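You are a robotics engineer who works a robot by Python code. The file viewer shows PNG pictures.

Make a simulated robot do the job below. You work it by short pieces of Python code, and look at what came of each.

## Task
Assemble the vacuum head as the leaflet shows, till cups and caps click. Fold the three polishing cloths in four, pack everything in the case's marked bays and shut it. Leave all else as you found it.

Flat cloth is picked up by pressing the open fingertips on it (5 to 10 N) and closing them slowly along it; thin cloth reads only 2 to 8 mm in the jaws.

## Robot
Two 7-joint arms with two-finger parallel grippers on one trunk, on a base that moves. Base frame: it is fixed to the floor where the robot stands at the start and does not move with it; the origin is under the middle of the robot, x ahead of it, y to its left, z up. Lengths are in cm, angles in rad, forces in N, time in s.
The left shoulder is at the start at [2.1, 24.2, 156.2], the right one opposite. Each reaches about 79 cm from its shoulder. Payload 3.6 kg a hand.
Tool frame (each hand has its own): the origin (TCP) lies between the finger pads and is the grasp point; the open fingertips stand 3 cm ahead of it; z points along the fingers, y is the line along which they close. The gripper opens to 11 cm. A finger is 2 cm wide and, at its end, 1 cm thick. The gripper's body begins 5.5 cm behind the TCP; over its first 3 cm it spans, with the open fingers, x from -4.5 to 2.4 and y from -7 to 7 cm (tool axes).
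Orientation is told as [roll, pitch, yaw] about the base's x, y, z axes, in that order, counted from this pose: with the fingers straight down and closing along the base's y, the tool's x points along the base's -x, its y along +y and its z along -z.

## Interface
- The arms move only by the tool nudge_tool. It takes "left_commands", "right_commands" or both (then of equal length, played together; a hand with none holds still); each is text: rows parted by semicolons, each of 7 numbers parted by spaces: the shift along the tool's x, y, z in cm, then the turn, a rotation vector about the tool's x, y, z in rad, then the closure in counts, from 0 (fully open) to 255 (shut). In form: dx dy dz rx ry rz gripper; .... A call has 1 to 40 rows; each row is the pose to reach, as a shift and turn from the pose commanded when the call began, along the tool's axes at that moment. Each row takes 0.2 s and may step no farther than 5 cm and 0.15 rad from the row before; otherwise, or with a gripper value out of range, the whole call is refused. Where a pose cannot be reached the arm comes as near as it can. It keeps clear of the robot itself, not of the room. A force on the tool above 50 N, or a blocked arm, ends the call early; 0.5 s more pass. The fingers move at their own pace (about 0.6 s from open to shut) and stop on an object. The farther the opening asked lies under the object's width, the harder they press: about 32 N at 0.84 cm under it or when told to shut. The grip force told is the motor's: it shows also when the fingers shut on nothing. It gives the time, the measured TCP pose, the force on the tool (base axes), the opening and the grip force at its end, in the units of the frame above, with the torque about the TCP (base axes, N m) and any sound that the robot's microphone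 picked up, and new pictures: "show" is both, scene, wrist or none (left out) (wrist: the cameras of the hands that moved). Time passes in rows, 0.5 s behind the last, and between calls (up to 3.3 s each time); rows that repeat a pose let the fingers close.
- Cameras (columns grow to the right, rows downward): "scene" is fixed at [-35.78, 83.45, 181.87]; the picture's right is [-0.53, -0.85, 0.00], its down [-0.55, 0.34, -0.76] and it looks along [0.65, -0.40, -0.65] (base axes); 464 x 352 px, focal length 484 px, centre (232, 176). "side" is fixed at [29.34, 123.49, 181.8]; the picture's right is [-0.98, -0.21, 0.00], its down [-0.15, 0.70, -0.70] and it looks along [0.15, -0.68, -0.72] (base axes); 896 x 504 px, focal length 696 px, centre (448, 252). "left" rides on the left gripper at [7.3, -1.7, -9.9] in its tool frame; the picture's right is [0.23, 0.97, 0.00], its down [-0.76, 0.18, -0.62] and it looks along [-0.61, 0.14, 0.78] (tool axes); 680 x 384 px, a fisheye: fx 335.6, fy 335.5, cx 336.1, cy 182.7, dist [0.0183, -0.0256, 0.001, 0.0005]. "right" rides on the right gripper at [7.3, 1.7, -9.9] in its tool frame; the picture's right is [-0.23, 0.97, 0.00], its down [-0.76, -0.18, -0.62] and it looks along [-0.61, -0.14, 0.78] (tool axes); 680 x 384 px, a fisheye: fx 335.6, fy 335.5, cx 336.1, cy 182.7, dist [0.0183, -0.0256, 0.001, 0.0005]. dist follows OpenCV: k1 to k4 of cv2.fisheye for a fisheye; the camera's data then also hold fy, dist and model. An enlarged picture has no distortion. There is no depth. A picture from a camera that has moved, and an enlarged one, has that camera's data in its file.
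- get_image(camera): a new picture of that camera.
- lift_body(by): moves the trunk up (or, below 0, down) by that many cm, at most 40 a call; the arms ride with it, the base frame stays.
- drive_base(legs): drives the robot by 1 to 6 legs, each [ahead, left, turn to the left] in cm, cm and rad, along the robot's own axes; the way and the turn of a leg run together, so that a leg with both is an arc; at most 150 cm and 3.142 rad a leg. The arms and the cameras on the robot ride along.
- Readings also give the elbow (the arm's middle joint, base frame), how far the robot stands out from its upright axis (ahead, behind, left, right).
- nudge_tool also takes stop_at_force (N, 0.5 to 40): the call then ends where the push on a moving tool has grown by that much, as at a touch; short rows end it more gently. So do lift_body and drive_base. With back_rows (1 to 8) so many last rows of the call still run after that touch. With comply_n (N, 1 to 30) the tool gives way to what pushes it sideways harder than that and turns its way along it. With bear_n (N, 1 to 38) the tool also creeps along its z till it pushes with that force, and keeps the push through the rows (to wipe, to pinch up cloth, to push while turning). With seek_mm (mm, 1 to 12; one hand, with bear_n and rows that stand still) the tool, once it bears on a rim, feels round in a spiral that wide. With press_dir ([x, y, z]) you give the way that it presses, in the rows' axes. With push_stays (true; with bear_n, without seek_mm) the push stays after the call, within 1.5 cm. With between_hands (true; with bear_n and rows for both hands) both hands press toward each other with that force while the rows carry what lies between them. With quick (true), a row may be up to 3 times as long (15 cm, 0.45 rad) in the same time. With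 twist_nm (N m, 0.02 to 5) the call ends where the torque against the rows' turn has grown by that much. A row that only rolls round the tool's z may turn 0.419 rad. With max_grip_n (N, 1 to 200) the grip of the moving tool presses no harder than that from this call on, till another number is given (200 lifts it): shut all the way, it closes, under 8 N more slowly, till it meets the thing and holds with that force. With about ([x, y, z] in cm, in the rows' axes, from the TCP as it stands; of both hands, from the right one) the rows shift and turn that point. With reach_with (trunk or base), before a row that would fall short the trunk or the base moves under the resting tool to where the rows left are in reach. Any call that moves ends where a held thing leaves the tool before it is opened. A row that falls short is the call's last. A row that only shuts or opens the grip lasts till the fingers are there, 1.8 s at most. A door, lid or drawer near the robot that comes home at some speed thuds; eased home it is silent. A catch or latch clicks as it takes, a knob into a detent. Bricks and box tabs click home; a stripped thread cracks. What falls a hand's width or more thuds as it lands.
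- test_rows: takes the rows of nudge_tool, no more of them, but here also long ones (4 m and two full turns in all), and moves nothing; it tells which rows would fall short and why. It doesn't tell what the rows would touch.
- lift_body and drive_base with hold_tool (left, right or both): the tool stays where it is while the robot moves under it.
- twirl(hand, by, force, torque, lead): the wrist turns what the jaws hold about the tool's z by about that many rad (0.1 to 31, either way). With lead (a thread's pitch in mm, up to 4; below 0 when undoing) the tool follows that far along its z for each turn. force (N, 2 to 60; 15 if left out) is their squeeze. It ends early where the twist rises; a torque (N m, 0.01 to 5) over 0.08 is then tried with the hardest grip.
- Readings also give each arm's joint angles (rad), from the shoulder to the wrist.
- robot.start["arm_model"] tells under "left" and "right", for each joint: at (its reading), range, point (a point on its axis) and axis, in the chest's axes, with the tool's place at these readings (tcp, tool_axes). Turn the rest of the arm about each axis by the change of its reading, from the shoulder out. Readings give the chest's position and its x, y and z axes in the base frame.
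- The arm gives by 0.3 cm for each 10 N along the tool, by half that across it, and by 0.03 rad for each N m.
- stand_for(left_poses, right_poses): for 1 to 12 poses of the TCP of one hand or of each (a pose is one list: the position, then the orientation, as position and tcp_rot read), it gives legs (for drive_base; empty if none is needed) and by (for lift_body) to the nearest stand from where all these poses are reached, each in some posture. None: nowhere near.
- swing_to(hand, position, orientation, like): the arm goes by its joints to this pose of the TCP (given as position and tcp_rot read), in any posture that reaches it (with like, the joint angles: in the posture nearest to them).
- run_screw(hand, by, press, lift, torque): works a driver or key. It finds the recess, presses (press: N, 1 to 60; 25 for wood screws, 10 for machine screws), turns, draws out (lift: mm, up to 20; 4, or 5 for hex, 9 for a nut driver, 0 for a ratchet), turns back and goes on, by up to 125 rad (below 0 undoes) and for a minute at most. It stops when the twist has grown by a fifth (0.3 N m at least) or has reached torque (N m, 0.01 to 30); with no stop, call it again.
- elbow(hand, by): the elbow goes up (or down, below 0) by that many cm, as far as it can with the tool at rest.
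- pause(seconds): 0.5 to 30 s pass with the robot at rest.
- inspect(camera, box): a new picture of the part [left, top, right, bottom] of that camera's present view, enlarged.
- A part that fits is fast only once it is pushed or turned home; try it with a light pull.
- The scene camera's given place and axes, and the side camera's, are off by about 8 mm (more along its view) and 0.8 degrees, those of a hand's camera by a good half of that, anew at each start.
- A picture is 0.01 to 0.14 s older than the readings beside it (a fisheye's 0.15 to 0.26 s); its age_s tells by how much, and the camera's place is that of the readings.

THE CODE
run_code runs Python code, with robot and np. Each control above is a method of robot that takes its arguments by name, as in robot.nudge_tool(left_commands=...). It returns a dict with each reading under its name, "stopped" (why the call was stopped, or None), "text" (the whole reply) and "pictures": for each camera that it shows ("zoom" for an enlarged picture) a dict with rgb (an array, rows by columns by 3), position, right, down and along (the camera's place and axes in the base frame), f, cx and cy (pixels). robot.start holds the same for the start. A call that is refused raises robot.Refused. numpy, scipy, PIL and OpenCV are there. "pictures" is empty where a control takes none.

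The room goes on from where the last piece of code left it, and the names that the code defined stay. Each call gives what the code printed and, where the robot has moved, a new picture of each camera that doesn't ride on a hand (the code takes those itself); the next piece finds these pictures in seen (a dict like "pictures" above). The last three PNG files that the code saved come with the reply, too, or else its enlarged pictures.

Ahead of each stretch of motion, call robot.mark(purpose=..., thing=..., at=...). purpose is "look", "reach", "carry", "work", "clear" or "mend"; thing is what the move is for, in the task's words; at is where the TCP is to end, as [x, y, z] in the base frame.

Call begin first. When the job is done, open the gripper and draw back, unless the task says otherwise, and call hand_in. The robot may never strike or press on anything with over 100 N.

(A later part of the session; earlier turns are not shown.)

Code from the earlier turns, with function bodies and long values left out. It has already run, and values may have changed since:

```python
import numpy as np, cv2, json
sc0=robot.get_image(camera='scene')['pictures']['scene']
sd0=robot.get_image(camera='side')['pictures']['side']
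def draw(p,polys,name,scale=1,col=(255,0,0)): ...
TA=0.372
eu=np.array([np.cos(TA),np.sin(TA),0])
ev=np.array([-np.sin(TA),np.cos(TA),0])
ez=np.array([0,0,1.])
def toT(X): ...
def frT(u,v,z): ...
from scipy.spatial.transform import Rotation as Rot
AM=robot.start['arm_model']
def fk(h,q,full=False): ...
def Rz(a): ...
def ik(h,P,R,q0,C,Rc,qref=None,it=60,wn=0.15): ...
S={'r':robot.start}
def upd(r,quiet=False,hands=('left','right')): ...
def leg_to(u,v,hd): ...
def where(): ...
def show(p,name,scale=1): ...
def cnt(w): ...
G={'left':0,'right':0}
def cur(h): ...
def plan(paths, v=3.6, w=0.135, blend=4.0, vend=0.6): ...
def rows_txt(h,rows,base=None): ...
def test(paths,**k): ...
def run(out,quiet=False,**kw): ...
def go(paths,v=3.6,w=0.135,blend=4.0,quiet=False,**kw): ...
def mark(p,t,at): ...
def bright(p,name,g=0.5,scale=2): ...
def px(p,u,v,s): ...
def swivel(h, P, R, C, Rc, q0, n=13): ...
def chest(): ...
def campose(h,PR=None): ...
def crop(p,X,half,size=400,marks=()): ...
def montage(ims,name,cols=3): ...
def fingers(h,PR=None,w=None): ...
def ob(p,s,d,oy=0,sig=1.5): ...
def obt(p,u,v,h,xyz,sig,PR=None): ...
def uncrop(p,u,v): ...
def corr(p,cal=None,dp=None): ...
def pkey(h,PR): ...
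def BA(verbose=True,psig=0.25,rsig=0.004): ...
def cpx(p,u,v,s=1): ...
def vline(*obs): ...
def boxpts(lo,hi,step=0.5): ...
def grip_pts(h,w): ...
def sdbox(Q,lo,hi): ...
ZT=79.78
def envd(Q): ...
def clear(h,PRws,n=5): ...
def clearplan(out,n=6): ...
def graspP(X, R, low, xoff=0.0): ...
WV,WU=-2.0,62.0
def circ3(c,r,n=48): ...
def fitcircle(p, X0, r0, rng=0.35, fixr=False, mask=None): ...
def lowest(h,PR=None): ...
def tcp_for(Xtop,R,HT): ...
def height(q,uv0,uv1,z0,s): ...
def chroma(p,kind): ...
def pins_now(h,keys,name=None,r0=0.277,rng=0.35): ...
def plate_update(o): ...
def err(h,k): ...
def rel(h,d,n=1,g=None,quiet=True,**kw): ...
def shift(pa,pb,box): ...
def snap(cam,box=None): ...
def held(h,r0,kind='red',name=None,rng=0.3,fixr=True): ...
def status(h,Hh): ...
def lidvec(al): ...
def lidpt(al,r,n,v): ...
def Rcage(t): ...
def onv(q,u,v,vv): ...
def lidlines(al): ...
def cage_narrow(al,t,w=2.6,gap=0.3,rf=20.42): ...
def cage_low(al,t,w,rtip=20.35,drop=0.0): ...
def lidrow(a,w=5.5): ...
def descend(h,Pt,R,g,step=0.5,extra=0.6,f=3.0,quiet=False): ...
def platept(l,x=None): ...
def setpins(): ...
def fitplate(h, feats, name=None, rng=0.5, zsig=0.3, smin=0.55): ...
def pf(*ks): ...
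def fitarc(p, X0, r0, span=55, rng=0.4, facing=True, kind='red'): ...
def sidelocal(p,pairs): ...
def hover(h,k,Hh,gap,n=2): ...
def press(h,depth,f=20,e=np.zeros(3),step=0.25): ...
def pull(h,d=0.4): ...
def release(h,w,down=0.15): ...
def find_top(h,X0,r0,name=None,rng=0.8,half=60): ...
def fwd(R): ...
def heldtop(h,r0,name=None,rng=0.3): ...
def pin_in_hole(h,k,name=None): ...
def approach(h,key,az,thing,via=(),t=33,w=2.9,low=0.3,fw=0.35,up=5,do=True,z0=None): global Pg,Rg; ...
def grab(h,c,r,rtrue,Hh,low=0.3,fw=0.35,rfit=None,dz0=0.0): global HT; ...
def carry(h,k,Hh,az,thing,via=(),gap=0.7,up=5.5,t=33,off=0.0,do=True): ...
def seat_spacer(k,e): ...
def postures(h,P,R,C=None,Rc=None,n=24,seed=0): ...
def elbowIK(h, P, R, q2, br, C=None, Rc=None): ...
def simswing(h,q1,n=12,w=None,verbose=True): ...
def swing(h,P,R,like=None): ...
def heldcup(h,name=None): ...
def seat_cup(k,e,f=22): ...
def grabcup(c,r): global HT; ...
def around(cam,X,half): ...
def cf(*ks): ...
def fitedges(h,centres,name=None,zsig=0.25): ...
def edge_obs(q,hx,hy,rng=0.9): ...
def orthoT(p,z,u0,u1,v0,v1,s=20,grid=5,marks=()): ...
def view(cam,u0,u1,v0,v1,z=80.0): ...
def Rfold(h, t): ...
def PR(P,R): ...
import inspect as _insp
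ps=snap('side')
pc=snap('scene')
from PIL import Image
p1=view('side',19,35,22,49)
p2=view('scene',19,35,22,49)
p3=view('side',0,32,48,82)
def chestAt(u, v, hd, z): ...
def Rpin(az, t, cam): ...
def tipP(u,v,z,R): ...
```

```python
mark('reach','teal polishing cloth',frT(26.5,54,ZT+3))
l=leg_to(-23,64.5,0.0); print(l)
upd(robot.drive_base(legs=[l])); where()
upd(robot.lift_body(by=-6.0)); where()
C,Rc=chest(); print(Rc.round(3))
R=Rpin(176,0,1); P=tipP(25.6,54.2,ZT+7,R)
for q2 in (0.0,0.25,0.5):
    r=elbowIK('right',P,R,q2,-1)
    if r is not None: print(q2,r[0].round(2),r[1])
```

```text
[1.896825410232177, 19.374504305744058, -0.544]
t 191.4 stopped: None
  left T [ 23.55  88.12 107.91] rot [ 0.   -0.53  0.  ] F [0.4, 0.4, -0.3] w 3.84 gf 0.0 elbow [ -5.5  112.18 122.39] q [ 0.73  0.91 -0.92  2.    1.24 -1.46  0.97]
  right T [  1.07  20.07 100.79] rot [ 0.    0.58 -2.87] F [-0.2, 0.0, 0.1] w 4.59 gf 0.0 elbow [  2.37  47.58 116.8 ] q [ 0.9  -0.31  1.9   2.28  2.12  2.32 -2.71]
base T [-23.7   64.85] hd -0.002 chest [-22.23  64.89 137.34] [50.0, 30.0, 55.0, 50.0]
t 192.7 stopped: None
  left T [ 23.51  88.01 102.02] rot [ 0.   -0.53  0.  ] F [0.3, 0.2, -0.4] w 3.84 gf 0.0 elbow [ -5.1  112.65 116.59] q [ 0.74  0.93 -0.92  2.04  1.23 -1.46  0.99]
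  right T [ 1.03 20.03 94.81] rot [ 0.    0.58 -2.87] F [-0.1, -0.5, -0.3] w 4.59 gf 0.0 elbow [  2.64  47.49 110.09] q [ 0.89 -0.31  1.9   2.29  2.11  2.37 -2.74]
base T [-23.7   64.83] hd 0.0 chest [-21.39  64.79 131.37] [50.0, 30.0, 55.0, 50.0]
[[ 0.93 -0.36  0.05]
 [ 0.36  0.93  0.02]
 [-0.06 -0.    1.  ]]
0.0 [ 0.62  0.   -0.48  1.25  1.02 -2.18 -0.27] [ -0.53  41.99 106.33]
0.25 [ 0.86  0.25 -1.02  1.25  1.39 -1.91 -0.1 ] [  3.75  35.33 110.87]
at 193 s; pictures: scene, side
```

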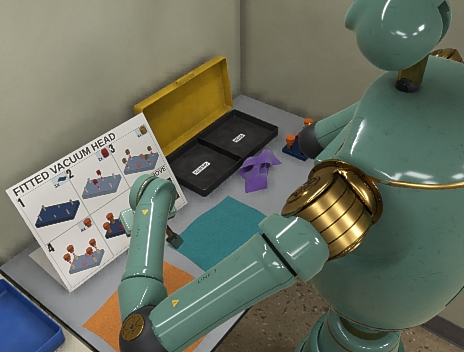

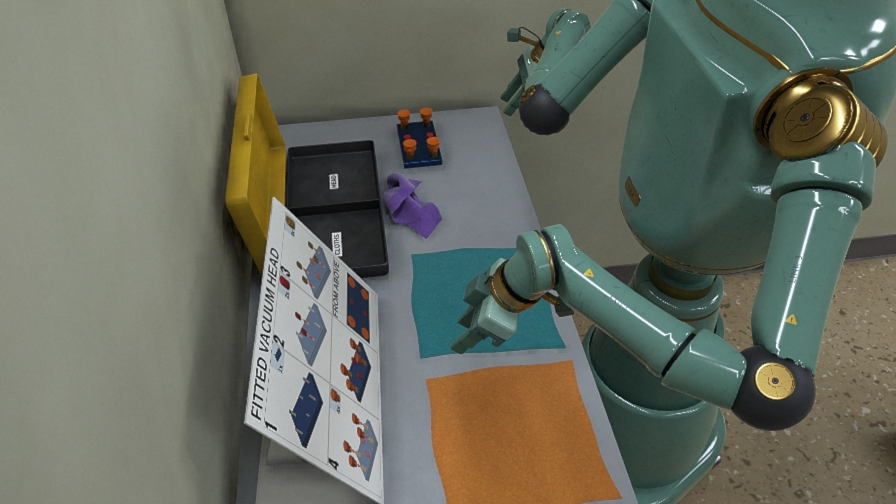

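```python
R=Rpin(176,0,1); P=tipP(25.6,54.2,ZT+8,R)
for q2 in (0.0,0.2):
    q1,el=elbowIK('right',P,R,q2,-1); print(q1.round(2),el)
    simswing('right',q1,n=11)
R2=Rpin(176,25,1); P2=tipP(22,52,ZT+10,R2)
for q2 in (0.2,0.5):
    r=elbowIK('right',P2,R2,q2,-1)
    if r is None: continue
    print(r[0].round(2),r[1]); simswing('right',r[0],n=11)
```

```text
[ 0.63  0.   -0.48  1.28  1.05 -2.24 -0.24] [ -0.42  41.97 106.41]
  0.00 tcp [ 1.05 20.06 94.83] z [ 0.54 -0.06 -0.84] wrist [ -9.29  21.11 110.74] elbow [  2.6   47.5  110.07]
  0.10 tcp [ 0.18 13.7  95.07] z [ 0.21 -0.25 -0.95] wrist [ -3.85  18.4  113.04] elbow [  2.66  46.42 109.82]
  0.20 tcp [  1.4    6.   100.63] z [-0.03 -0.59 -0.81] wrist [  2.01  17.24 115.94] elbow [  2.69  45.49 109.62]
  0.30 tcp [  6.72   0.63 111.1 ] z [-0.07 -0.91 -0.41] wrist [  7.97  17.89 118.95] elbow [  2.65  44.71 109.42]
  0.40 tcp [ 16.27   1.67 123.61] z [ 0.13 -0.99  0.11] wrist [ 13.7   20.38 121.56] elbow [  2.55  44.07 109.21]
  0.50 tcp [ 27.77  11.17 133.37] z [ 0.47 -0.7   0.53] wrist [ 18.83  24.56 123.28] elbow [  2.36  43.57 108.95]
  0.60 tcp [ 37.41  27.36 135.8 ] z [ 0.76 -0.14  0.64] wrist [ 23.02  30.07 123.69] elbow [  2.06  43.17 108.62]
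  0.70 tcp [ 41.7   44.82 129.06] z [0.83 0.44 0.34] wrist [ 25.95  36.41 122.54] elbow [  1.65  42.85 108.2 ]
  0.80 tcp [ 39.5   57.   115.47] z [ 0.64  0.74 -0.22] wrist [ 27.42  42.97 119.74] elbow [  1.1   42.57 107.69]
  0.90 tcp [ 32.79  59.82 100.7 ] z [ 0.29  0.56 -0.77] wrist [ 27.3   49.1  115.39] elbow [  0.41  42.29 107.09]
  1.00 tcp [25.6  54.2  90.78] z [ 0.  0. -1.] wrist [ 25.6   54.21 109.78] elbow [ -0.42  41.97 106.41]
  clearance: [('finger', 'wallR', -1.53), ('body', 'wallR', 5.17), ('finger', 'case', 6.18), ('finger', 'purple', 7.71), ('box', 'wallR', 7.78)]
[ 0.78  0.2  -0.86  1.28  1.34 -2.05 -0.1 ] [  2.62  36.61 109.38]
  0.00 tcp [ 1.05 20.06 94.83] z [ 0.54 -0.06 -0.84] wrist [ -9.29  21.11 110.74] elbow [  2.6   47.5  110.07]
  0.10 tcp [ 2.12 12.57 96.89] z [ 0.28 -0.28 -0.92] wrist [ -3.15  17.85 114.37] elbow [  3.16  45.8  110.18]
  0.20 tcp [  4.95   4.55 104.38] z [ 0.09 -0.64 -0.77] wrist [  3.24  16.64 118.94] elbow [  3.63  44.29 110.37]
  0.30 tcp [ 10.78   0.03 116.96] z [ 0.07 -0.93 -0.35] wrist [  9.53  17.75 123.67] elbow [  3.99  42.98 110.59]
  0.40 tcp [ 19.39   2.99 131.48] z [ 0.21 -0.96  0.2 ] wrist [ 15.36  21.17 127.7 ] elbow [  4.24  41.86 110.78]
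  0.50 tcp [ 28.9   14.92 142.63] z [ 0.45 -0.61  0.65] wrist [ 20.39  26.51 130.22] elbow [  4.36  40.9  110.88]
  0.60 tcp [ 36.44  33.12 145.24] z [0.64 0.   0.77] wrist [ 24.32  33.11 130.61] elbow [  4.33  40.06 110.86]
  0.70 tcp [ 39.55  51.36 137.17] z [0.67 0.59 0.45] wrist [ 26.9   40.09 128.57] elbow [  4.15  39.26 110.68]
  0.80 tcp [ 37.48  62.67 121.03] z [ 0.5   0.85 -0.16] wrist [ 27.98  46.51 124.12] elbow [  3.81  38.46 110.36]
  0.90 tcp [ 31.79  63.13 103.27] z [ 0.22  0.62 -0.76] wrist [ 27.52  51.45 117.63] elbow [  3.3   37.6  109.92]
  1.00 tcp [25.6  54.2  90.78] z [ 0.  0. -1.] wrist [ 25.6   54.21 109.78] elbow [  2.62  36.61 109.38]
  clearance: [('finger', 'wallR', -2.01), ('body', 'wallR', 5.0), ('finger', 'case', 6.18), ('box', 'wallR', 7.32), ('finger', 'purple', 7.71)]
[ 0.3   0.2  -0.59  1.86  0.67 -1.96 -0.25] [ -9.63  36.03 101.88]
  0.00 tcp [ 1.05 20.06 94.83] z [ 0.54 -0.06 -0.84] wrist [ -9.29  21.11 110.74] elbow [  2.6   47.5  110.07]
  0.10 tcp [-2.77 12.83 96.35] z [ 0.15 -0.29 -0.94] wrist [ -5.62  18.38 114.29] elbow [  2.05  45.8  109.06]
  0.20 tcp [ -4.74   5.05 103.81] z [-0.17 -0.64 -0.75] wrist [ -1.53  17.21 118.04] elbow [  1.39  44.25 108.14]
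  0.30 tcp [ -2.31   0.28 116.08] z [-0.27 -0.92 -0.28] wrist [  2.85  17.75 121.49] elbow [  0.6   42.87 107.28]
  0.40 tcp [  5.24   1.87 129.39] z [-0.11 -0.96  0.28] wrist [  7.26  20.01 124.13] elbow [ -0.33  41.65 106.46]
  0.50 tcp [ 16.17  10.92 138.61] z [ 0.25 -0.68  0.69] wrist [ 11.36  23.85 125.54] elbow [ -1.4   40.57 105.65]
  0.60 tcp [ 26.78  25.37 139.65] z [ 0.63 -0.19  0.75] wrist [ 14.72  28.96 125.41] elbow [ -2.65  39.61 104.84]
  0.70 tcp [ 33.21  40.52 131.63] z [0.86 0.29 0.42] wrist [ 16.92  34.93 123.6 ] elbow [ -4.08  38.71 104.03]
  0.80 tcp [ 33.42  51.31 117.54] z [ 0.84  0.53 -0.14] wrist [ 17.52  41.24 120.17] elbow [ -5.72  37.85 103.24]
  0.90 tcp [ 28.26  54.88 102.8 ] z [ 0.64  0.4  -0.66] wrist [ 16.19  47.33 115.39] elbow [ -7.57  36.97 102.51]
  1.00 tcp [20.74 52.09 92.5 ] z [ 0.42 -0.03 -0.91] wrist [ 12.73  52.66 109.72] elbow [ -9.63  36.03 101.88]
  clearance: [('finger', 'wallR', -1.83), ('body', 'wallR', 4.98), ('finger', 'purple', 6.8), ('cam', 'wallR', 8.14), ('box', 'wallR', 8.29)]
[ 0.65  0.5  -1.09  1.86  0.93 -1.83  0.16] [ -2.29  27.94 108.32]
  0.00 tcp [ 1.05 20.06 94.83] z [ 0.54 -0.06 -0.84] wrist [ -9.29  21.11 110.74] elbow [  2.6   47.5  110.07]
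  0.10 tcp [-0.21 11.19 98.9 ] z [ 0.23 -0.34 -0.91] wrist [ -4.59  17.67 116.22] elbow [  3.02  44.86 109.83]
  0.20 tcp [ -0.28   2.89 109.11] z [-0.02 -0.72 -0.69] wrist [  0.17  16.55 122.31] elbow [  3.26  42.45 109.74]
  0.30 tcp [  2.47  -0.54 124.33] z [-0.13 -0.97 -0.2 ] wrist [  4.86  17.93 128.08] elbow [  3.32  40.26 109.73]
  0.40 tcp [  8.54   4.3  140.31] z [-0.04 -0.91  0.41] wrist [  9.32  21.64 132.59] elbow [  3.19  38.31 109.72]
  0.50 tcp [ 16.77  17.68 151.07] z [ 0.18 -0.5   0.85] wrist [ 13.26  27.2  135.01] elbow [  2.87  36.53 109.65]
  0.60 tcp [ 24.7   35.84 151.73] z [0.44 0.1  0.89] wrist [ 16.33  33.85 134.79] elbow [  2.33  34.86 109.48]
  0.70 tcp [ 29.63  52.36 141.32] z [0.6  0.62 0.5 ] wrist [ 18.16  40.63 131.74] elbow [  1.55  33.24 109.21]
  0.80 tcp [ 30.03  61.36 123.6 ] z [ 0.61  0.78 -0.13] wrist [ 18.35  46.58 126.08] elbow [  0.53  31.58 108.88]
  0.90 tcp [ 26.35  60.47 105.29] z [ 0.51  0.51 -0.69] wrist [ 16.59  50.81 118.42] elbow [ -0.75  29.83 108.55]
  1.00 tcp [20.74 52.09 92.5 ] z [ 0.42 -0.03 -0.91] wrist [ 12.73  52.66 109.72] elbow [ -2.29  27.94 108.32]
  clearance: [('finger', 'wallR', -2.25), ('body', 'wallR', 4.91), ('finger', 'purple', 6.8), ('box', 'wallR', 8.1), ('finger', 'table', 8.61)]
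at 193 s; pictures: none, as the robot has not moved
```

```python
from scipy.optimize import minimize
def swingpath(h,qa,qb,n=14):
    C,Rc=chest(); L=[]
    for s in np.linspace(0,1,n):
        p,r,pts,ax=fk(h,qa+(qb-qa)*s,True); L.append((Rc@p+C,Rc@r,pts@Rc.T+C))
    return L
def swingcost(h,qa,qb,det=False):
    L=swingpath(h,qa,qb); Ps=np.array([l[0] for l in L]); T=toT(Ps)
    ln=np.linalg.norm(np.diff(Ps,axis=0),axis=1).sum()
    d=Ps[-1]-Ps[0]; s=np.clip((Ps-Ps[0])@d/(d@d+1e-9),0,1); dev=np.linalg.norm(Ps-Ps[0]-s[:,None]*d,axis=1).max()
    sink=min(Ps[0,2],Ps[-1,2])-Ps[:,2].min()
    tips=toT(np.array([l[0]+3*l[1][:,2] for l in L])); cams=toT(np.array([l[0]+l[1]@[8,0,-10] for l in L])); A=np.vstack([tips,cams])
    wall=A[:,1].min()-WV; low=A[:,2].min(); far=A[:,0].max()
    if det: return dict(len=ln,dev=dev,sink=sink,wall=wall,low=low,far=far)
    return ln+6*np.abs(qb-qa).max()+5*max(0,dev-13)**2+5*max(0,sink-2)**2+5*max(0,10-wall)**2+5*max(0,87.5-low)**2+5*max(0,far-38)**2
q0=np.array(S['r']['right_joint angles']); R=Rpin(176,0,1); P=tipP(25.6,54.2,ZT+8,R)
q1,_=elbowIK('right',P,R,0.05,-1); rg=np.array(AM['right']['range'])
res=[]
for init in ([0.1,0.3,0,1.5,1.3,0,-1],[0.2,0.1,0.7,1.4,1.6,0,-1.5],[-.2,0.2,0.2,1.4,1.0,0.2,-1.2]):
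    s=minimize(lambda x:swingcost('right',q0,x)+swingcost('right',x,q1),init,bounds=[(a+.1,b-.1) for a,b in rg],method='L-BFGS-B',options=dict(maxiter=60))
    res.append(s); print(s.fun,s.x.round(2),swingcost('right',q0,s.x,True),swingcost('right',s.x,q1,True))
qm=min(res,key=lambda s:s.fun).x
for a,b in((q0,qm),(qm,q1)):
    L=swingpath('right',a,b,7)
    for P_,R_,pts in L: print(toT(P_),'wrist',toT(pts[5]),'elbow',toT(pts[3]))
    clear('right',[(l[0],l[1],4.6) for l in swingpath('right',a,b,20)])
```

```text
129.93316472128632 [-0.07 -0.14 -0.09  1.38  0.58  1.91 -0.75] {'len': np.float64(24.862636668580922), 'dev': np.float64(5.296162389770012), 'sink': np.float64(0.28661196079504236), 'wall': np.float64(15.579020669014488), 'low': np.float64(87.4445343825969), 'far': np.float64(16.7759012892897)} {'len': np.float64(65.67887447597168), 'dev': np.float64(13.120064395081842), 'sink': np.float64(1.1157854500151103), 'wall': np.float64(29.58017739373333), 'low': np.float64(86.77060402929723), 'far': np.float64(38.055496012235984)}
129.94092815076 [-0.06 -0.13 -0.1   1.37  0.58  1.9  -0.74] {'len': np.float64(25.246318522780896), 'dev': np.float64(5.365374086477448), 'sink': np.float64(0.2216465407641408), 'wall': np.float64(15.51935041243916), 'low': np.float64(87.44065893670518), 'far': np.float64(17.09625735062751)} {'len': np.float64(65.23477354284012), 'dev': np.float64(13.124157203953425), 'sink': np.float64(1.1233041060153965), 'wall': np.float64(29.754714347307235), 'low': np.float64(86.76231644066999), 'far': np.float64(38.06567007537622)}
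129.93826694031787 [-0.07 -0.14 -0.1   1.37  0.56  1.92 -0.75] {'len': np.float64(25.13349735425854), 'dev': np.float64(5.227436647947011), 'sink': np.float64(0.4059798417373628), 'wall': np.float64(15.678224788500467), 'low': np.float64(87.44542710269386), 'far': np.float64(16.92144020072131)} {'len': np.float64(65.1877413320749), 'dev': np.float64(13.11949310129341), 'sink': np.float64(1.1356285162731439), 'wall': np.float64(29.949489447307062), 'low': np.float64(86.74982589416534), 'far': np.float64(38.05313534406496)}
[ 1.05 20.06 94.83] wrist [ -9.29  21.11 110.74] elbow [  2.6   47.5  110.07]
[ 1.18 17.74 93.17] wrist [ -3.43  18.03 111.6 ] elbow [ -0.19  46.47 107.24]
[ 0.99 15.94 92.63] wrist [  3.44  18.35 111.32] elbow [ -3.4   45.73 104.85]
[ 1.5  14.99 93.27] wrist [  9.71  22.39 108.72] elbow [ -7.02  45.28 102.89]
[ 3.63 16.08 94.42] wrist [ 13.33  29.66 103.48] elbow [-11.09  45.08 101.41]
[ 7.02 20.85 94.7 ] wrist [12.42 38.99 96.32] elbow [-15.58  45.05 100.51]
[ 9.34 30.46 92.92] wrist [ 5.9  48.72 88.92] elbow [-20.47  45.1  100.29]
  clearance: [('wrist', 'table', 4.32), ('cam', 'purple', 4.82), ('body', 'table', 5.07), ('cam', 'table', 6.45), ('cam', 'cupNL', 7.11)]
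[ 9.34 30.46 92.92] wrist [ 5.9  48.72 88.92] elbow [-20.47  45.1  100.29]
[23.75 37.46 97.03] wrist [10.37 49.9  91.82] elbow [-16.76  44.37 100.29]
[32.91 48.76 98.4 ] wrist [14.34 51.   95.06] elbow [-13.07  43.63 100.75]
[35.12 59.64 96.69] wrist [17.82 52.   98.54] elbow [ -9.48  42.89 101.66]
[32.03 65.15 92.95] wrist [ 20.84  52.88 102.19] elbow [ -6.04  42.14 103.  ]
[27.56 62.84 89.86] wrist [ 23.42  53.63 105.95] elbow [ -2.79  41.39 104.74]
[25.6  54.2  90.78] wrist [ 25.6   54.21 109.78] elbow [  0.21  40.62 106.86]
  clearance: [('cam', 'purple', 2.95), ('wrist', 'table', 4.32), ('body', 'table', 5.07), ('finger', 'case', 5.47), ('body', 'purple', 5.65)]
at 193 s; pictures: none, as the robot has not moved
```

```python
def swingcost(h,qa,qb,det=False):
    L=swingpath(h,qa,qb); Ps=np.array([l[0] for l in L]); C,_=chest()
    ln=np.linalg.norm(np.diff(Ps,axis=0),axis=1).sum()
    d=Ps[-1]-Ps[0]; s=np.clip((Ps-Ps[0])@d/(d@d+1e-9),0,1); dev=np.linalg.norm(Ps-Ps[0]-s[:,None]*d,axis=1).max()
    sink=min(Ps[0,2],Ps[-1,2])-Ps[:,2].min()
    tips=toT(np.array([l[0]+3*l[1][:,2] for l in L])); cams=toT(np.array([l[0]+l[1]@[8,0,-10] for l in L])); A=np.vstack([tips,cams])
    wall=A[:,1].min()-WV; low=min(tips[:,2].min()+2,cams[:,2].min()-2,min(l[2][5][2] for l in L)-8); far=A[:,0].max()
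    eb=min(np.linalg.norm((l[2][3]-C)[:2]) for l in L); left=A[:,1].max()
    if det: return {k:round(float(v),1) for k,v in dict(len=ln,dev=dev,sink=sink,wall=wall,low=low,far=far,eb=eb,left=left).items()}
    return ln+6*np.abs(qb-qa).max()+5*max(0,dev-14)**2+5*max(0,sink-2)**2+5*max(0,10-wall)**2+5*max(0,90-low)**2+5*max(0,far-42)**2+5*max(0,27-eb)**2+5*max(0,left-66)**2
res=[]
for init in ([0.1,0.3,0,1.5,1.3,0,-1],[0.2,0.1,0.7,1.4,1.6,0,-1.5],[-.2,0.2,0.2,1.4,1.0,0.2,-1.2],[0,0.2,0,1.6,.5,-0.5,-.5]):
    s=minimize(lambda x:swingcost('right',q0,x)+swingcost('right',x,q1),init,bounds=[(a+.1,b-.1) for a,b in rg],method='L-BFGS-B',options=dict(maxiter=60))
    res.append(s); print(s.fun,s.x.round(2),swingcost('right',q0,s.x,True),swingcost('right',s.x,q1,True))
qm=min(res,key=lambda s:s.fun).x
for a,b in((q0,qm),(qm,q1)):
    L=swingpath('right',a,b,7)
    for P_,R_,pts in L: print(toT(P_),'wrist',toT(pts[5]),'elbow',toT(pts[3]))
    clear('right',[(l[0],l[1],4.6) for l in swingpath('right',a,b,20)])
```

```text
148.74514733409734 [-0.33  0.2  -0.2   1.95  0.96  2.11 -0.65] {'len': 29.8, 'dev': 12.6, 'sink': 0.0, 'wall': 9.7, 'low': 89.8, 'far': 12.4, 'eb': 26.8, 'left': 34.2} {'len': 73.1, 'dev': 14.3, 'sink': 1.0, 'wall': 22.3, 'low': 88.9, 'far': 33.5, 'eb': 28.0, 'left': 66.2}
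198.31344542030234 [ 0.9   0.94 -1.63  1.09  0.85  2.36  0.77] {'len': 64.4, 'dev': 14.4, 'sink': 0.0, 'wall': 9.4, 'low': 89.2, 'far': 32.8, 'eb': 29.6, 'left': 30.1} {'len': 64.4, 'dev': 15.3, 'sink': 1.0, 'wall': 16.8, 'low': 89.0, 'far': 42.7, 'eb': 32.4, 'left': 59.0}
148.75375580363772 [-0.33  0.2  -0.21  1.95  0.93  2.11 -1.58] {'len': 30.1, 'dev': 12.7, 'sink': 0.0, 'wall': 9.7, 'low': 89.8, 'far': 10.9, 'eb': 26.8, 'left': 33.9} {'len': 72.8, 'dev': 14.3, 'sink': 1.0, 'wall': 22.5, 'low': 88.9, 'far': 33.5, 'eb': 27.9, 'left': 66.2}
148.74245570336842 [-0.33  0.2  -0.2   1.95  0.96  2.11 -0.83] {'len': 29.8, 'dev': 12.6, 'sink': 0.0, 'wall': 9.7, 'low': 89.8, 'far': 12.4, 'eb': 26.8, 'left': 34.2} {'len': 73.1, 'dev': 14.3, 'sink': 1.0, 'wall': 22.3, 'low': 88.9, 'far': 33.5, 'eb': 28.0, 'left': 66.2}
[ 1.05 20.06 94.83] wrist [ -9.29  21.11 110.74] elbow [  2.6   47.5  110.07]
[-0.87 14.55 96.42] wrist [ -6.22  17.46 114.42] elbow [ -1.05  44.75 106.24]
[-1.63 10.83 98.86] wrist [ -1.47  17.04 116.82] elbow [ -5.5   42.3  103.26]
[ -0.91   9.46 101.2 ] wrist [  3.68  20.02 116.3 ] elbow [-10.62  40.18 101.22]
[  0.91  10.95 102.25] wrist [  7.02  25.96 112.18] elbow [-16.26  38.32 100.2 ]
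[  2.51  15.62 101.09] wrist [  6.13  33.81 105.24] elbow [-22.26  36.65 100.34]
[ 1.76 23.3  97.76] wrist [-0.62 42.15 97.79] elbow [-28.4   35.04 101.8 ]
  clearance: [('finger', 'wallR', 6.94), ('body', 'wallR', 8.88), ('cam', 'wallR', 10.59), ('finger', 'table', 11.99), ('body', 'table', 12.2)]
[ 1.76 23.3  97.76] wrist [-0.62 42.15 97.79] elbow [-28.4   35.04 101.8 ]
[ 15.99  30.21 103.06] wrist [ 4.13 44.12 97.9 ] elbow [-23.52  35.97 100.58]
[ 26.64  42.83 104.67] wrist [ 8.88 46.19 98.81] elbow [-18.5   36.9  100.19]
[ 30.84  56.   101.79] wrist [ 13.52  48.31 100.5 ] elbow [-13.47  37.84 100.65]
[29.47 63.7  95.86] wrist [ 17.91  50.39 102.94] elbow [ -8.59  38.77 101.94]
[26.36 62.6  90.65] wrist [ 21.96  52.38 106.05] elbow [ -3.98  39.7  104.03]
[25.6  54.2  90.78] wrist [ 25.6   54.21 109.78] elbow [  0.21  40.62 106.86]
  clearance: [('finger', 'case', 5.77), ('finger', 'table', 6.86), ('finger', 'purple', 7.71), ('cam', 'purple', 9.03), ('cam', 'table', 10.48)]
at 193 s; pictures: none, as the robot has not moved
```

```python
qm=np.array([-0.33,0.2,-0.2,1.95,0.95,2.11,-1.3]); print(swingcost('right',q0,qm,True),swingcost('right',qm,q1,True))
C,Rc=chest(); p,r=fk('right',qm); Pm,Rm=Rc@p+C,Rc@r
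mark('reach','teal polishing cloth',P)
try:
    swing('right',Pm,Rm,qm)
    qa=np.array(S['r']['right_joint angles']); q1,_=elbowIK('right',P,R,0.05,-1); d=swingcost('right',qa,q1,True); print(d)
    if np.abs(qa-qm).max()<0.3 and d['low']>87.5 and d['wall']>8 and d['far']<38 and d['left']<69:
        swing('right',P,R,q1)
except robot.Refused as e: print('refused',e)
where()
```

```text
{'len': 29.7, 'dev': 12.7, 'sink': 0.0, 'wall': 9.6, 'low': 89.7, 'far': 11.7, 'eb': 26.8, 'left': 33.8} {'len': 73.1, 'dev': 14.3, 'sink': 1.0, 'wall': 22.2, 'low': 88.9, 'far': 33.6, 'eb': 28.0, 'left': 66.1}
t 196.3 stopped: None
  right T [ 1.76 23.14 97.83] rot [ 1.59 -0.62 -2.65] F [-0.2, -0.3, -0.1] w 4.59 gf 0.0 elbow [-28.6   35.64 101.69] q [-0.34  0.18 -0.18  1.95  0.95  2.07 -1.28]
{'len': 73.1, 'dev': 14.1, 'sink': 1.0, 'wall': 22.2, 'low': 88.9, 'far': 33.5, 'eb': 27.5, 'left': 66.4}
t 201.4 stopped: None
  right T [25.61 54.23 90.83] rot [-0.   -0.    1.88] F [0.0, -0.1, 0.0] w 4.59 gf 0.0 elbow [  0.28  40.35 106.81] q [ 0.66  0.06 -0.57  1.28  1.14 -2.21 -0.18]
base T [-23.7   64.83] hd 0.0 chest [-21.32  64.77 131.34] [55.0, 30.0, 55.0, 31.0]
at 201 s; pictures: scene, side
```

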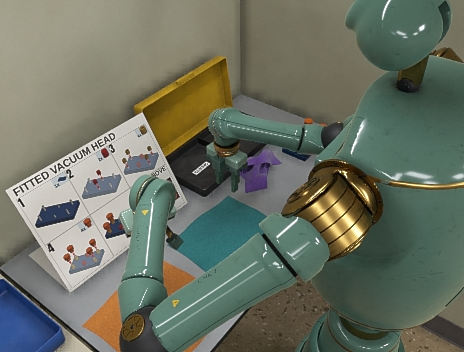

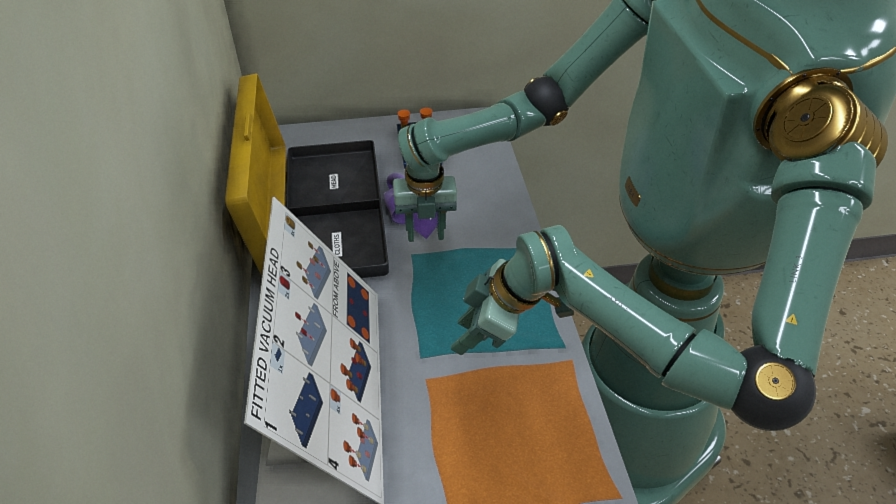

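```python
def dirv(az): a=np.radians(az); return np.cos(a)*eu+np.sin(a)*ev
AZ=176; D=dirv(AZ); W0=4.5; E0=1.1
edge={'right':frT(28.55,54.0,ZT),'left':frT(29.8,73.5,ZT)}
RP={'right':lambda t:Rpin(AZ,t,1),'left':lambda t:Rpin(AZ,t,-1)}
PK={h:edge[h]+D*(E0+W0/2)+3*ez for h in edge}
Pr,Rr=cur('right')
paths={'left':[(PK['left']+8*ez,RP['left'](0),cnt(W0)),(PK['left']+1.5*ez,None,None)],
       'right':[(PK['right']+7.5*ez,RP['right'](0),cnt(W0)),(PK['right']+1.5*ez,None,None)]}
r=test(paths); out=plan(paths); clearplan(out,3)
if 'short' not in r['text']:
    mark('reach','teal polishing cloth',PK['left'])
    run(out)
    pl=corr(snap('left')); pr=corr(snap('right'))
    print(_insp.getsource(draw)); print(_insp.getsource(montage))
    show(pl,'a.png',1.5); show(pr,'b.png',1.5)
```

```text
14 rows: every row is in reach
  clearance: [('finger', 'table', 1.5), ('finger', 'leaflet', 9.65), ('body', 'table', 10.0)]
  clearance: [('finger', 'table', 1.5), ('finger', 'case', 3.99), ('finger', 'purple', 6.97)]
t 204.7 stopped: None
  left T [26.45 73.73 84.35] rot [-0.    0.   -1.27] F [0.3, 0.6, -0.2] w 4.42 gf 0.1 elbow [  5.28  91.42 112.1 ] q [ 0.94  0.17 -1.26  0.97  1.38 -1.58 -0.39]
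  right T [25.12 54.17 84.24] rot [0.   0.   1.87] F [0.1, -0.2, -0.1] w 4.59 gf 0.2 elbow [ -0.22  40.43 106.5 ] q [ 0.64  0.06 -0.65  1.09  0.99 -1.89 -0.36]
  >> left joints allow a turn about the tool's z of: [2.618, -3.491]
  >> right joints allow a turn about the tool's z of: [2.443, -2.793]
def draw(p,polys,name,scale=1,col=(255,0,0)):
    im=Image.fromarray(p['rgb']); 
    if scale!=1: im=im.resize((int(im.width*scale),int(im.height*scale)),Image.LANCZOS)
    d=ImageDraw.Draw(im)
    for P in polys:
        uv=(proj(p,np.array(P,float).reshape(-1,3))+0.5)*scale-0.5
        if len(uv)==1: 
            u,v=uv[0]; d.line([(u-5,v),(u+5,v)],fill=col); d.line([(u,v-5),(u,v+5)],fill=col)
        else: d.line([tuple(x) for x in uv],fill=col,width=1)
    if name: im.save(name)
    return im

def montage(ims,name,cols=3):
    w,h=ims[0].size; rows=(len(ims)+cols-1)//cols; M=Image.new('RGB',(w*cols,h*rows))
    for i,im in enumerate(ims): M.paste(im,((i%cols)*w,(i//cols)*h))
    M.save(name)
at 205 s; pictures: scene, side, a.png, b.png
```

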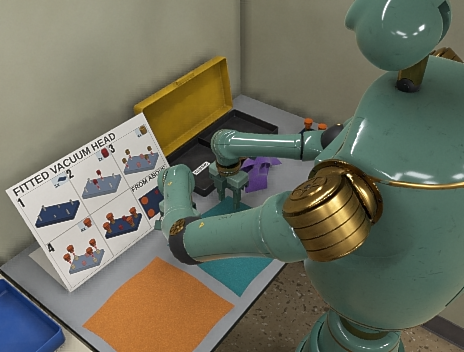

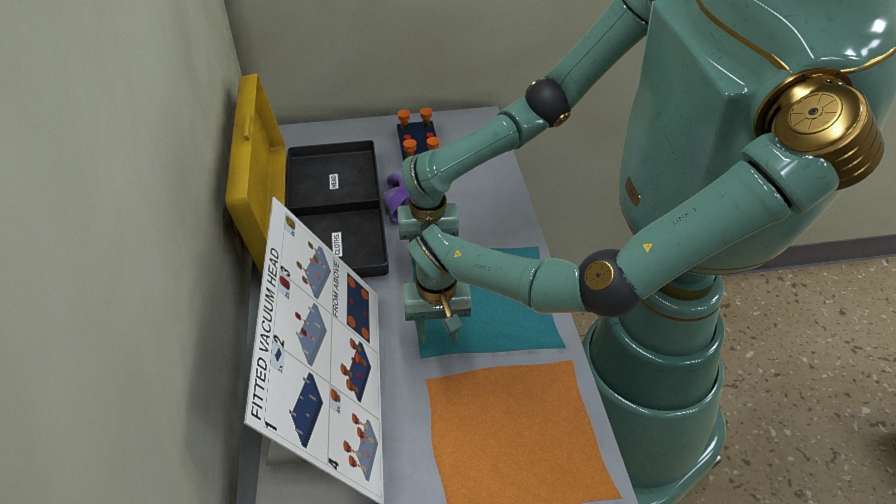

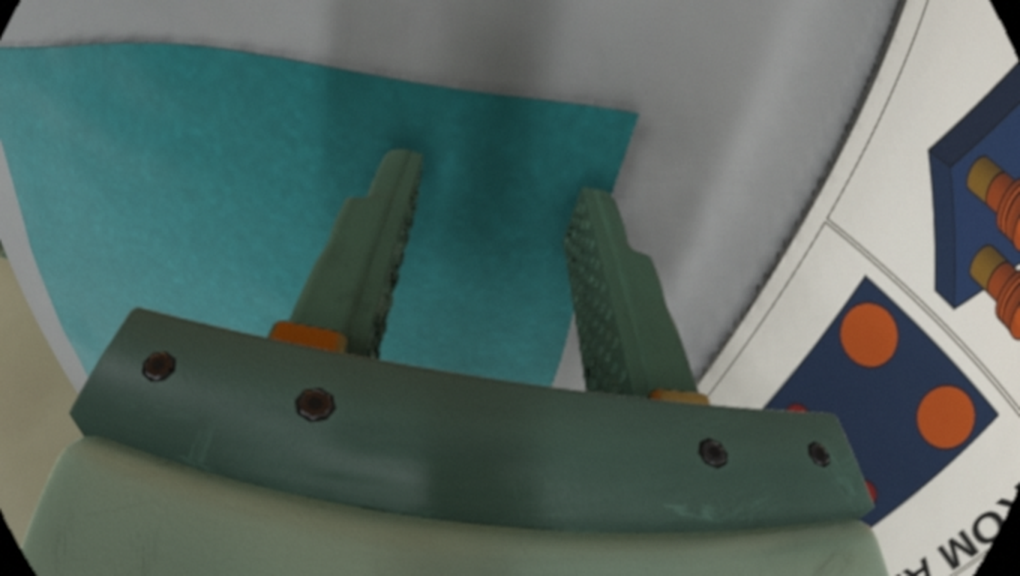

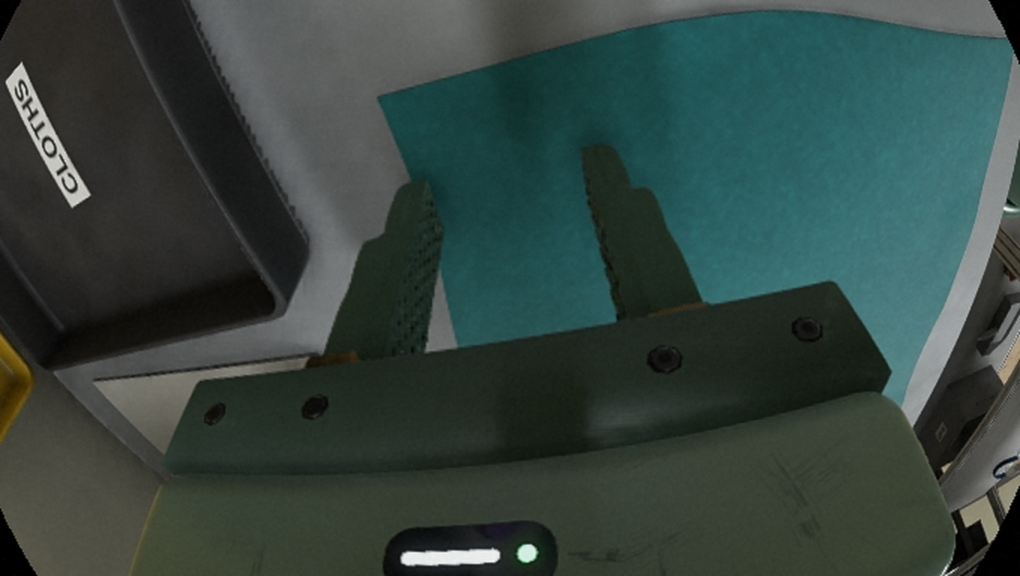

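```python
def foot(h,z=ZT):
    P,R=cur(h); w=S['r'][h+'_grip_width']; L=[]
    for s in(1,-1):
        Q=np.array([P+R@np.array([x,s*y,3]) for x,y in((-1,w/2),(1,w/2),(1,w/2+1),(-1,w/2+1),(-1,w/2))]); Q[:,2]=z; L.append(Q)
    return L
a=orthoT(pl,ZT+0.15,0,34,68,82,s=24,marks=foot('left')); b=orthoT(pr,ZT+0.15,0,34,46,60,s=24,marks=foot('right'))
montage([a,b],'a.png',2)
```

```text
at 205 s; pictures: a.png
```

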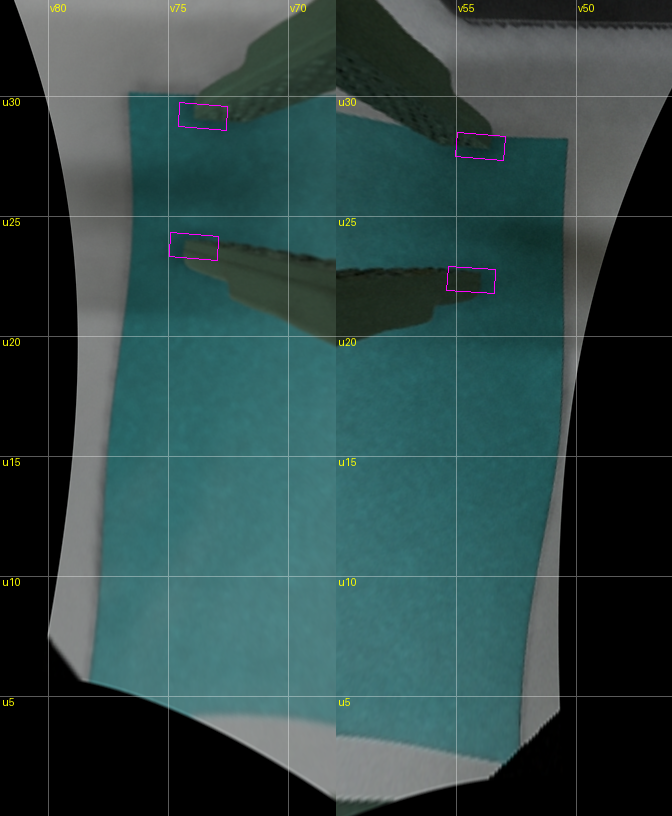

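```python
def pinch(hs,D,f=8,still=3,step=0.55,shift=1.0,wend=0.0,quiet=False):
    # hs: hands; D: {hand: direction in which the TCP moves while closing (so that the leading finger stays put)}
    out={}
    n=int(np.ceil((max(S['r'][h+'_grip_width'] for h in hs)-1.2)/step))
    for h in hs:
        P,R=cur(h); w0=S['r'][h+'_grip_width']; rows=[(P,R,G[h])]*still
        for w in np.linspace(w0,1.2,n+1)[1:]: rows.append((P+D[h]*shift*(w0-w)/2,R,cnt(w)))
        rows+= [(P+D[h]*shift*(w0-0.4)/2,R,255)]*2
        out[h]=rows
    return run(out,quiet,bear_n=f)
PK['left']=PK['left']+0.3*eu; PK['right']=PK['right']-0.2*eu
mark('reach','teal polishing cloth',PK['left'])
go({h:[(PK[h]+0.4*ez,RP[h](0),None)] for h in PK},v=1.0,quiet=True)
r=pinch(('left','right'),{'left':D,'right':D})
print(r['left_torque'],r['right_torque'])
pl=corr(snap('left')); pr=corr(snap('right')); show(pl,'a.png',1.5); show(pr,'b.png',1.5)
```

```text
t 208.3 stopped: None
  left T [24.92 73.8  83.25] rot [ 0.01  0.   -1.27] F [1.1, 0.6, 10.3] w 0.34 gf 4.0 elbow [  4.45  92.31 111.2 ] q [ 0.9   0.2  -1.28  1.04  1.34 -1.57 -0.35]
  right T [23.06 54.5  82.89] rot [-0.01  0.    1.87] F [1.8, 0.5, 7.6] w 0.82 gf 30.1 elbow [ -1.9   39.92 105.3 ] q [ 0.58  0.08 -0.67  1.17  0.96 -1.87 -0.34]
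  >> left joints allow a turn about the tool's z of: [2.618, -3.491]
  >> right joints allow a turn about the tool's z of: [2.094, -2.793]
[-0.06, -0.02, 0.0] [0.03, -0.01, 0.01]
at 208 s; pictures: scene, side, a.png, b.png
```

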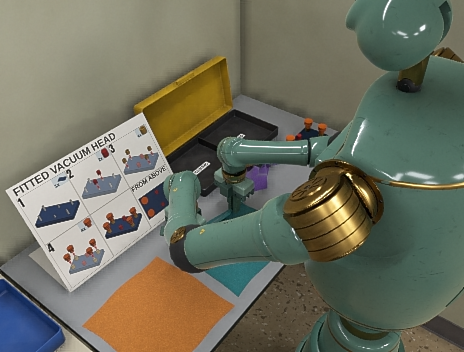

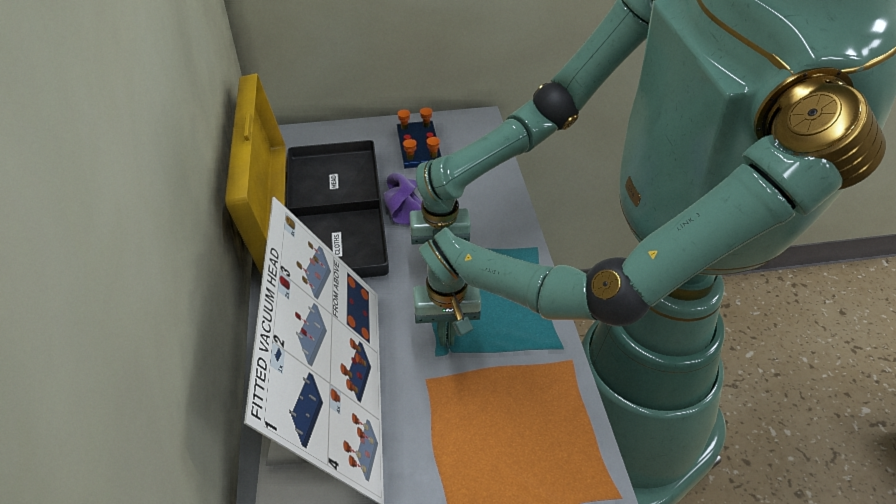

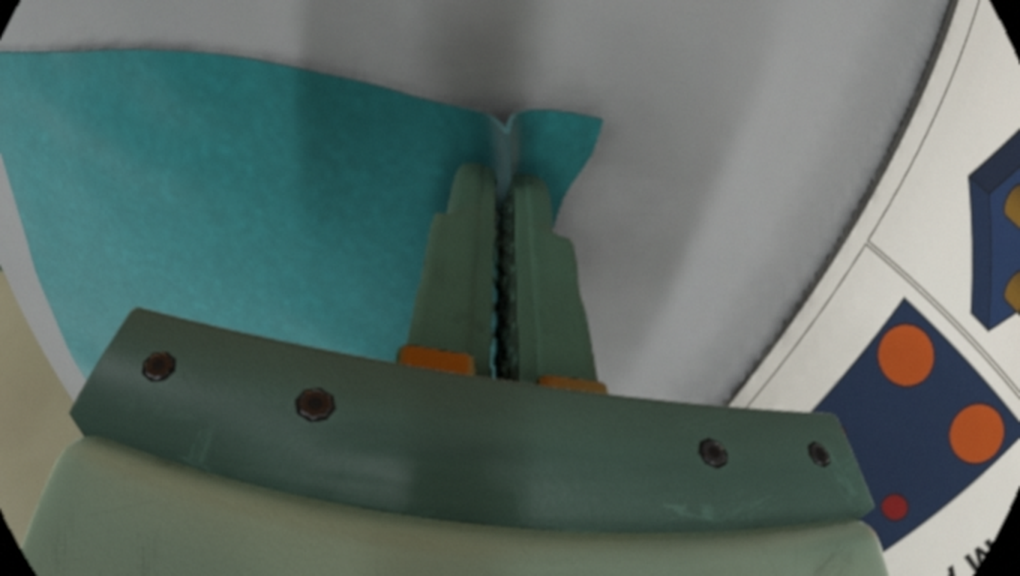

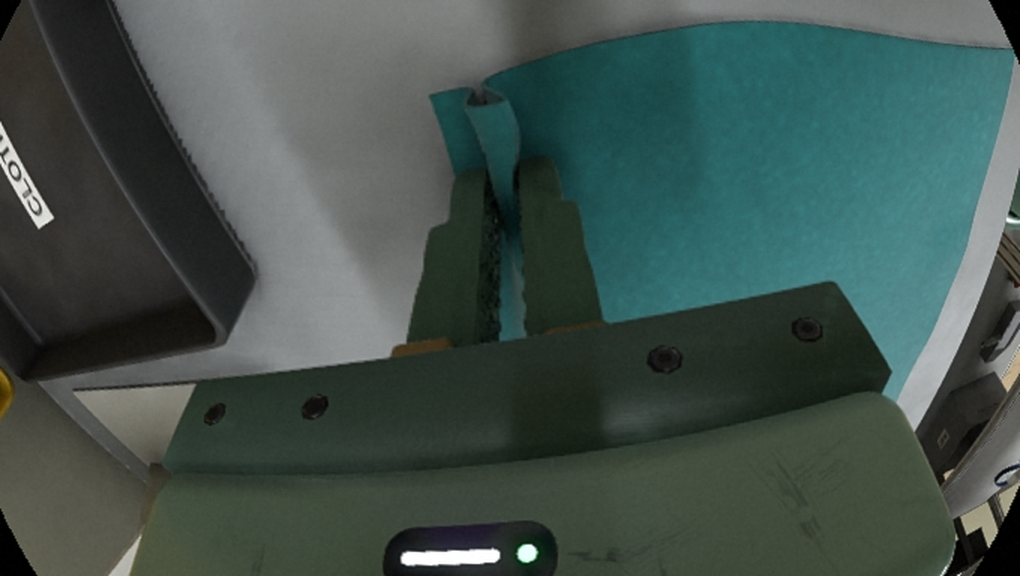

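```python
r=robot.get_image(camera='left'); print({k:v for k,v in r.items() if k!='pictures'})
a=snap('left',[260,50,420,170]); b=snap('right',[260,40,420,160])
montage([Image.fromarray(a['rgb']),Image.fromarray(b['rgb'])],'a.png',2)
a=orthoT(pl,ZT+0.15,0,34,68,82,s=24,marks=foot('left')); b=orthoT(pr,ZT+0.15,0,34,46,60,s=24,marks=foot('right'))
montage([a,b],'b.png',2)
```

```text
{'stopped': None, 'text': 'taken', 'taken': ''}
at 208 s; pictures: a.png, b.png
```

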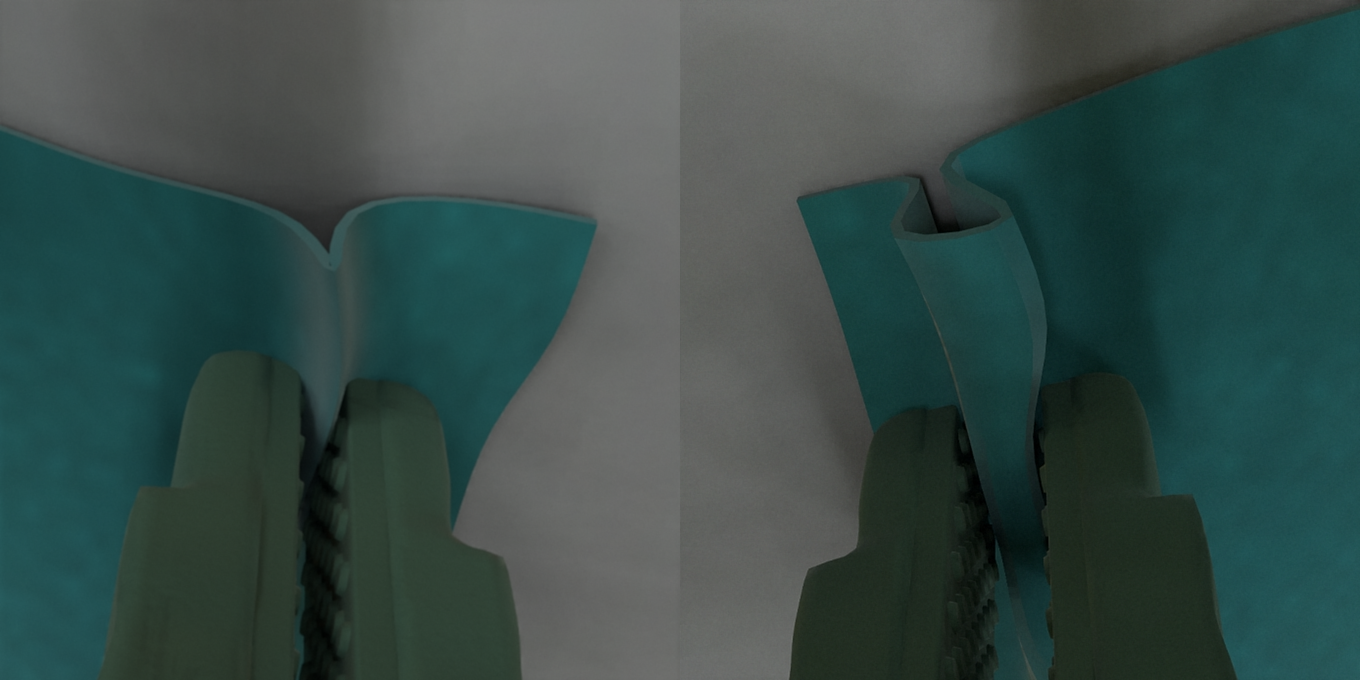

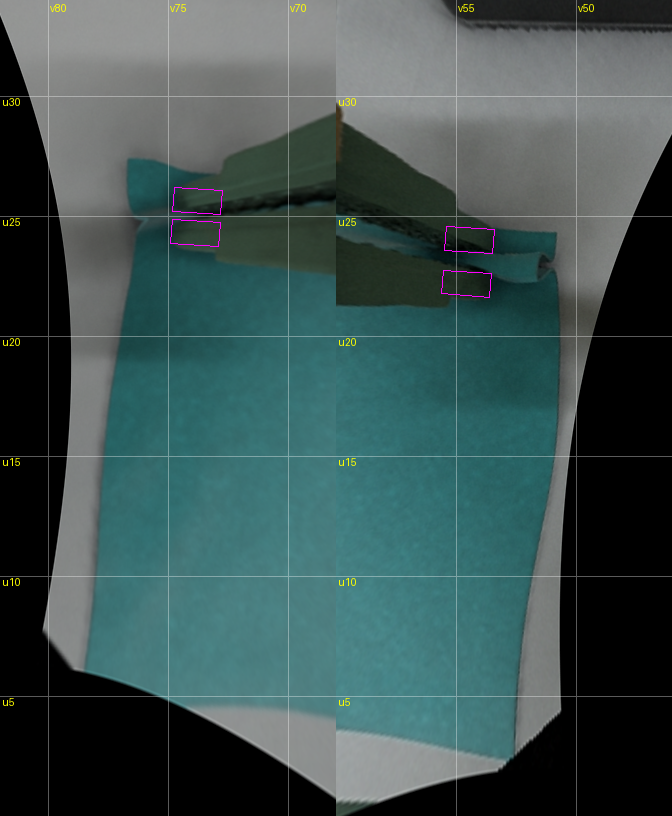

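```python
def arc(h,A,B,H,Rf,t0,t1,n=10,g=None):
    # fingertip centre goes from A to B over a half ellipse of height H; lean t0->t1
    K=[]
    for s in np.linspace(0,1,n+1)[1:]:
        a=np.pi*s; f=(1-np.cos(a))/2; X=A+(B-A)*f+ez*H*np.sin(a); R=Rf(t0+(t1-t0)*(0.5*s+0.5*f)); K.append((X-3*R[:,2],R,g))
    return K
def tip(h): P,R=cur(h); return P+3*R[:,2]
paths={}
for h,L in(('left',14.4),('right',13.6)):
    A=tip(h); B=A+D*L; B[2]=A[2]+1.3
    paths[h]=arc(h,A,B,6.3,RP[h],0,30)
r=test(paths,v=2.2,blend=0); out=plan(paths,v=2.2,blend=0); clearplan(out,2)
if 'every row' in r['text']:
    mark('work','teal polishing cloth',paths['left'][-1][0]); run(out)
    pl=corr(snap('left')); pr=corr(snap('right')); show(pl,'a.png',1.5); show(pr,'b.png',1.5)
    show(view('side',0,32,48,82),'c.png')
```

```text
12 rows: every row is in reach
  clearance: [('finger', 'table', 1.27), ('body', 'table', 6.38)]
  clearance: [('finger', 'table', 0.91), ('body', 'table', 6.02)]
t 211.2 stopped: None
  left T [ 8.9  74.93 83.82] rot [ 0.52 -0.   -1.27] F [0.4, -0.1, 0.1] w 0.2 gf 32.2 elbow [ -5.63 103.33 107.  ] q [ 0.57  0.57 -1.52  1.95  0.5  -1.61  0.38]
  right T [ 7.85 55.45 83.6 ] rot [-0.52  0.    1.88] F [-0.2, 0.1, -0.2] w 0.82 gf 29.3 elbow [-16.38  31.2  101.49] q [ 0.11  0.38 -1.02  1.93  0.28 -1.68  0.09]
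  >> left joints allow a turn about the tool's z of: [4.189, -3.491]
  >> right joints allow a turn about the tool's z of: [1.745, -4.363]
at 211 s; pictures: scene, side, a.png, b.png, c.png
```

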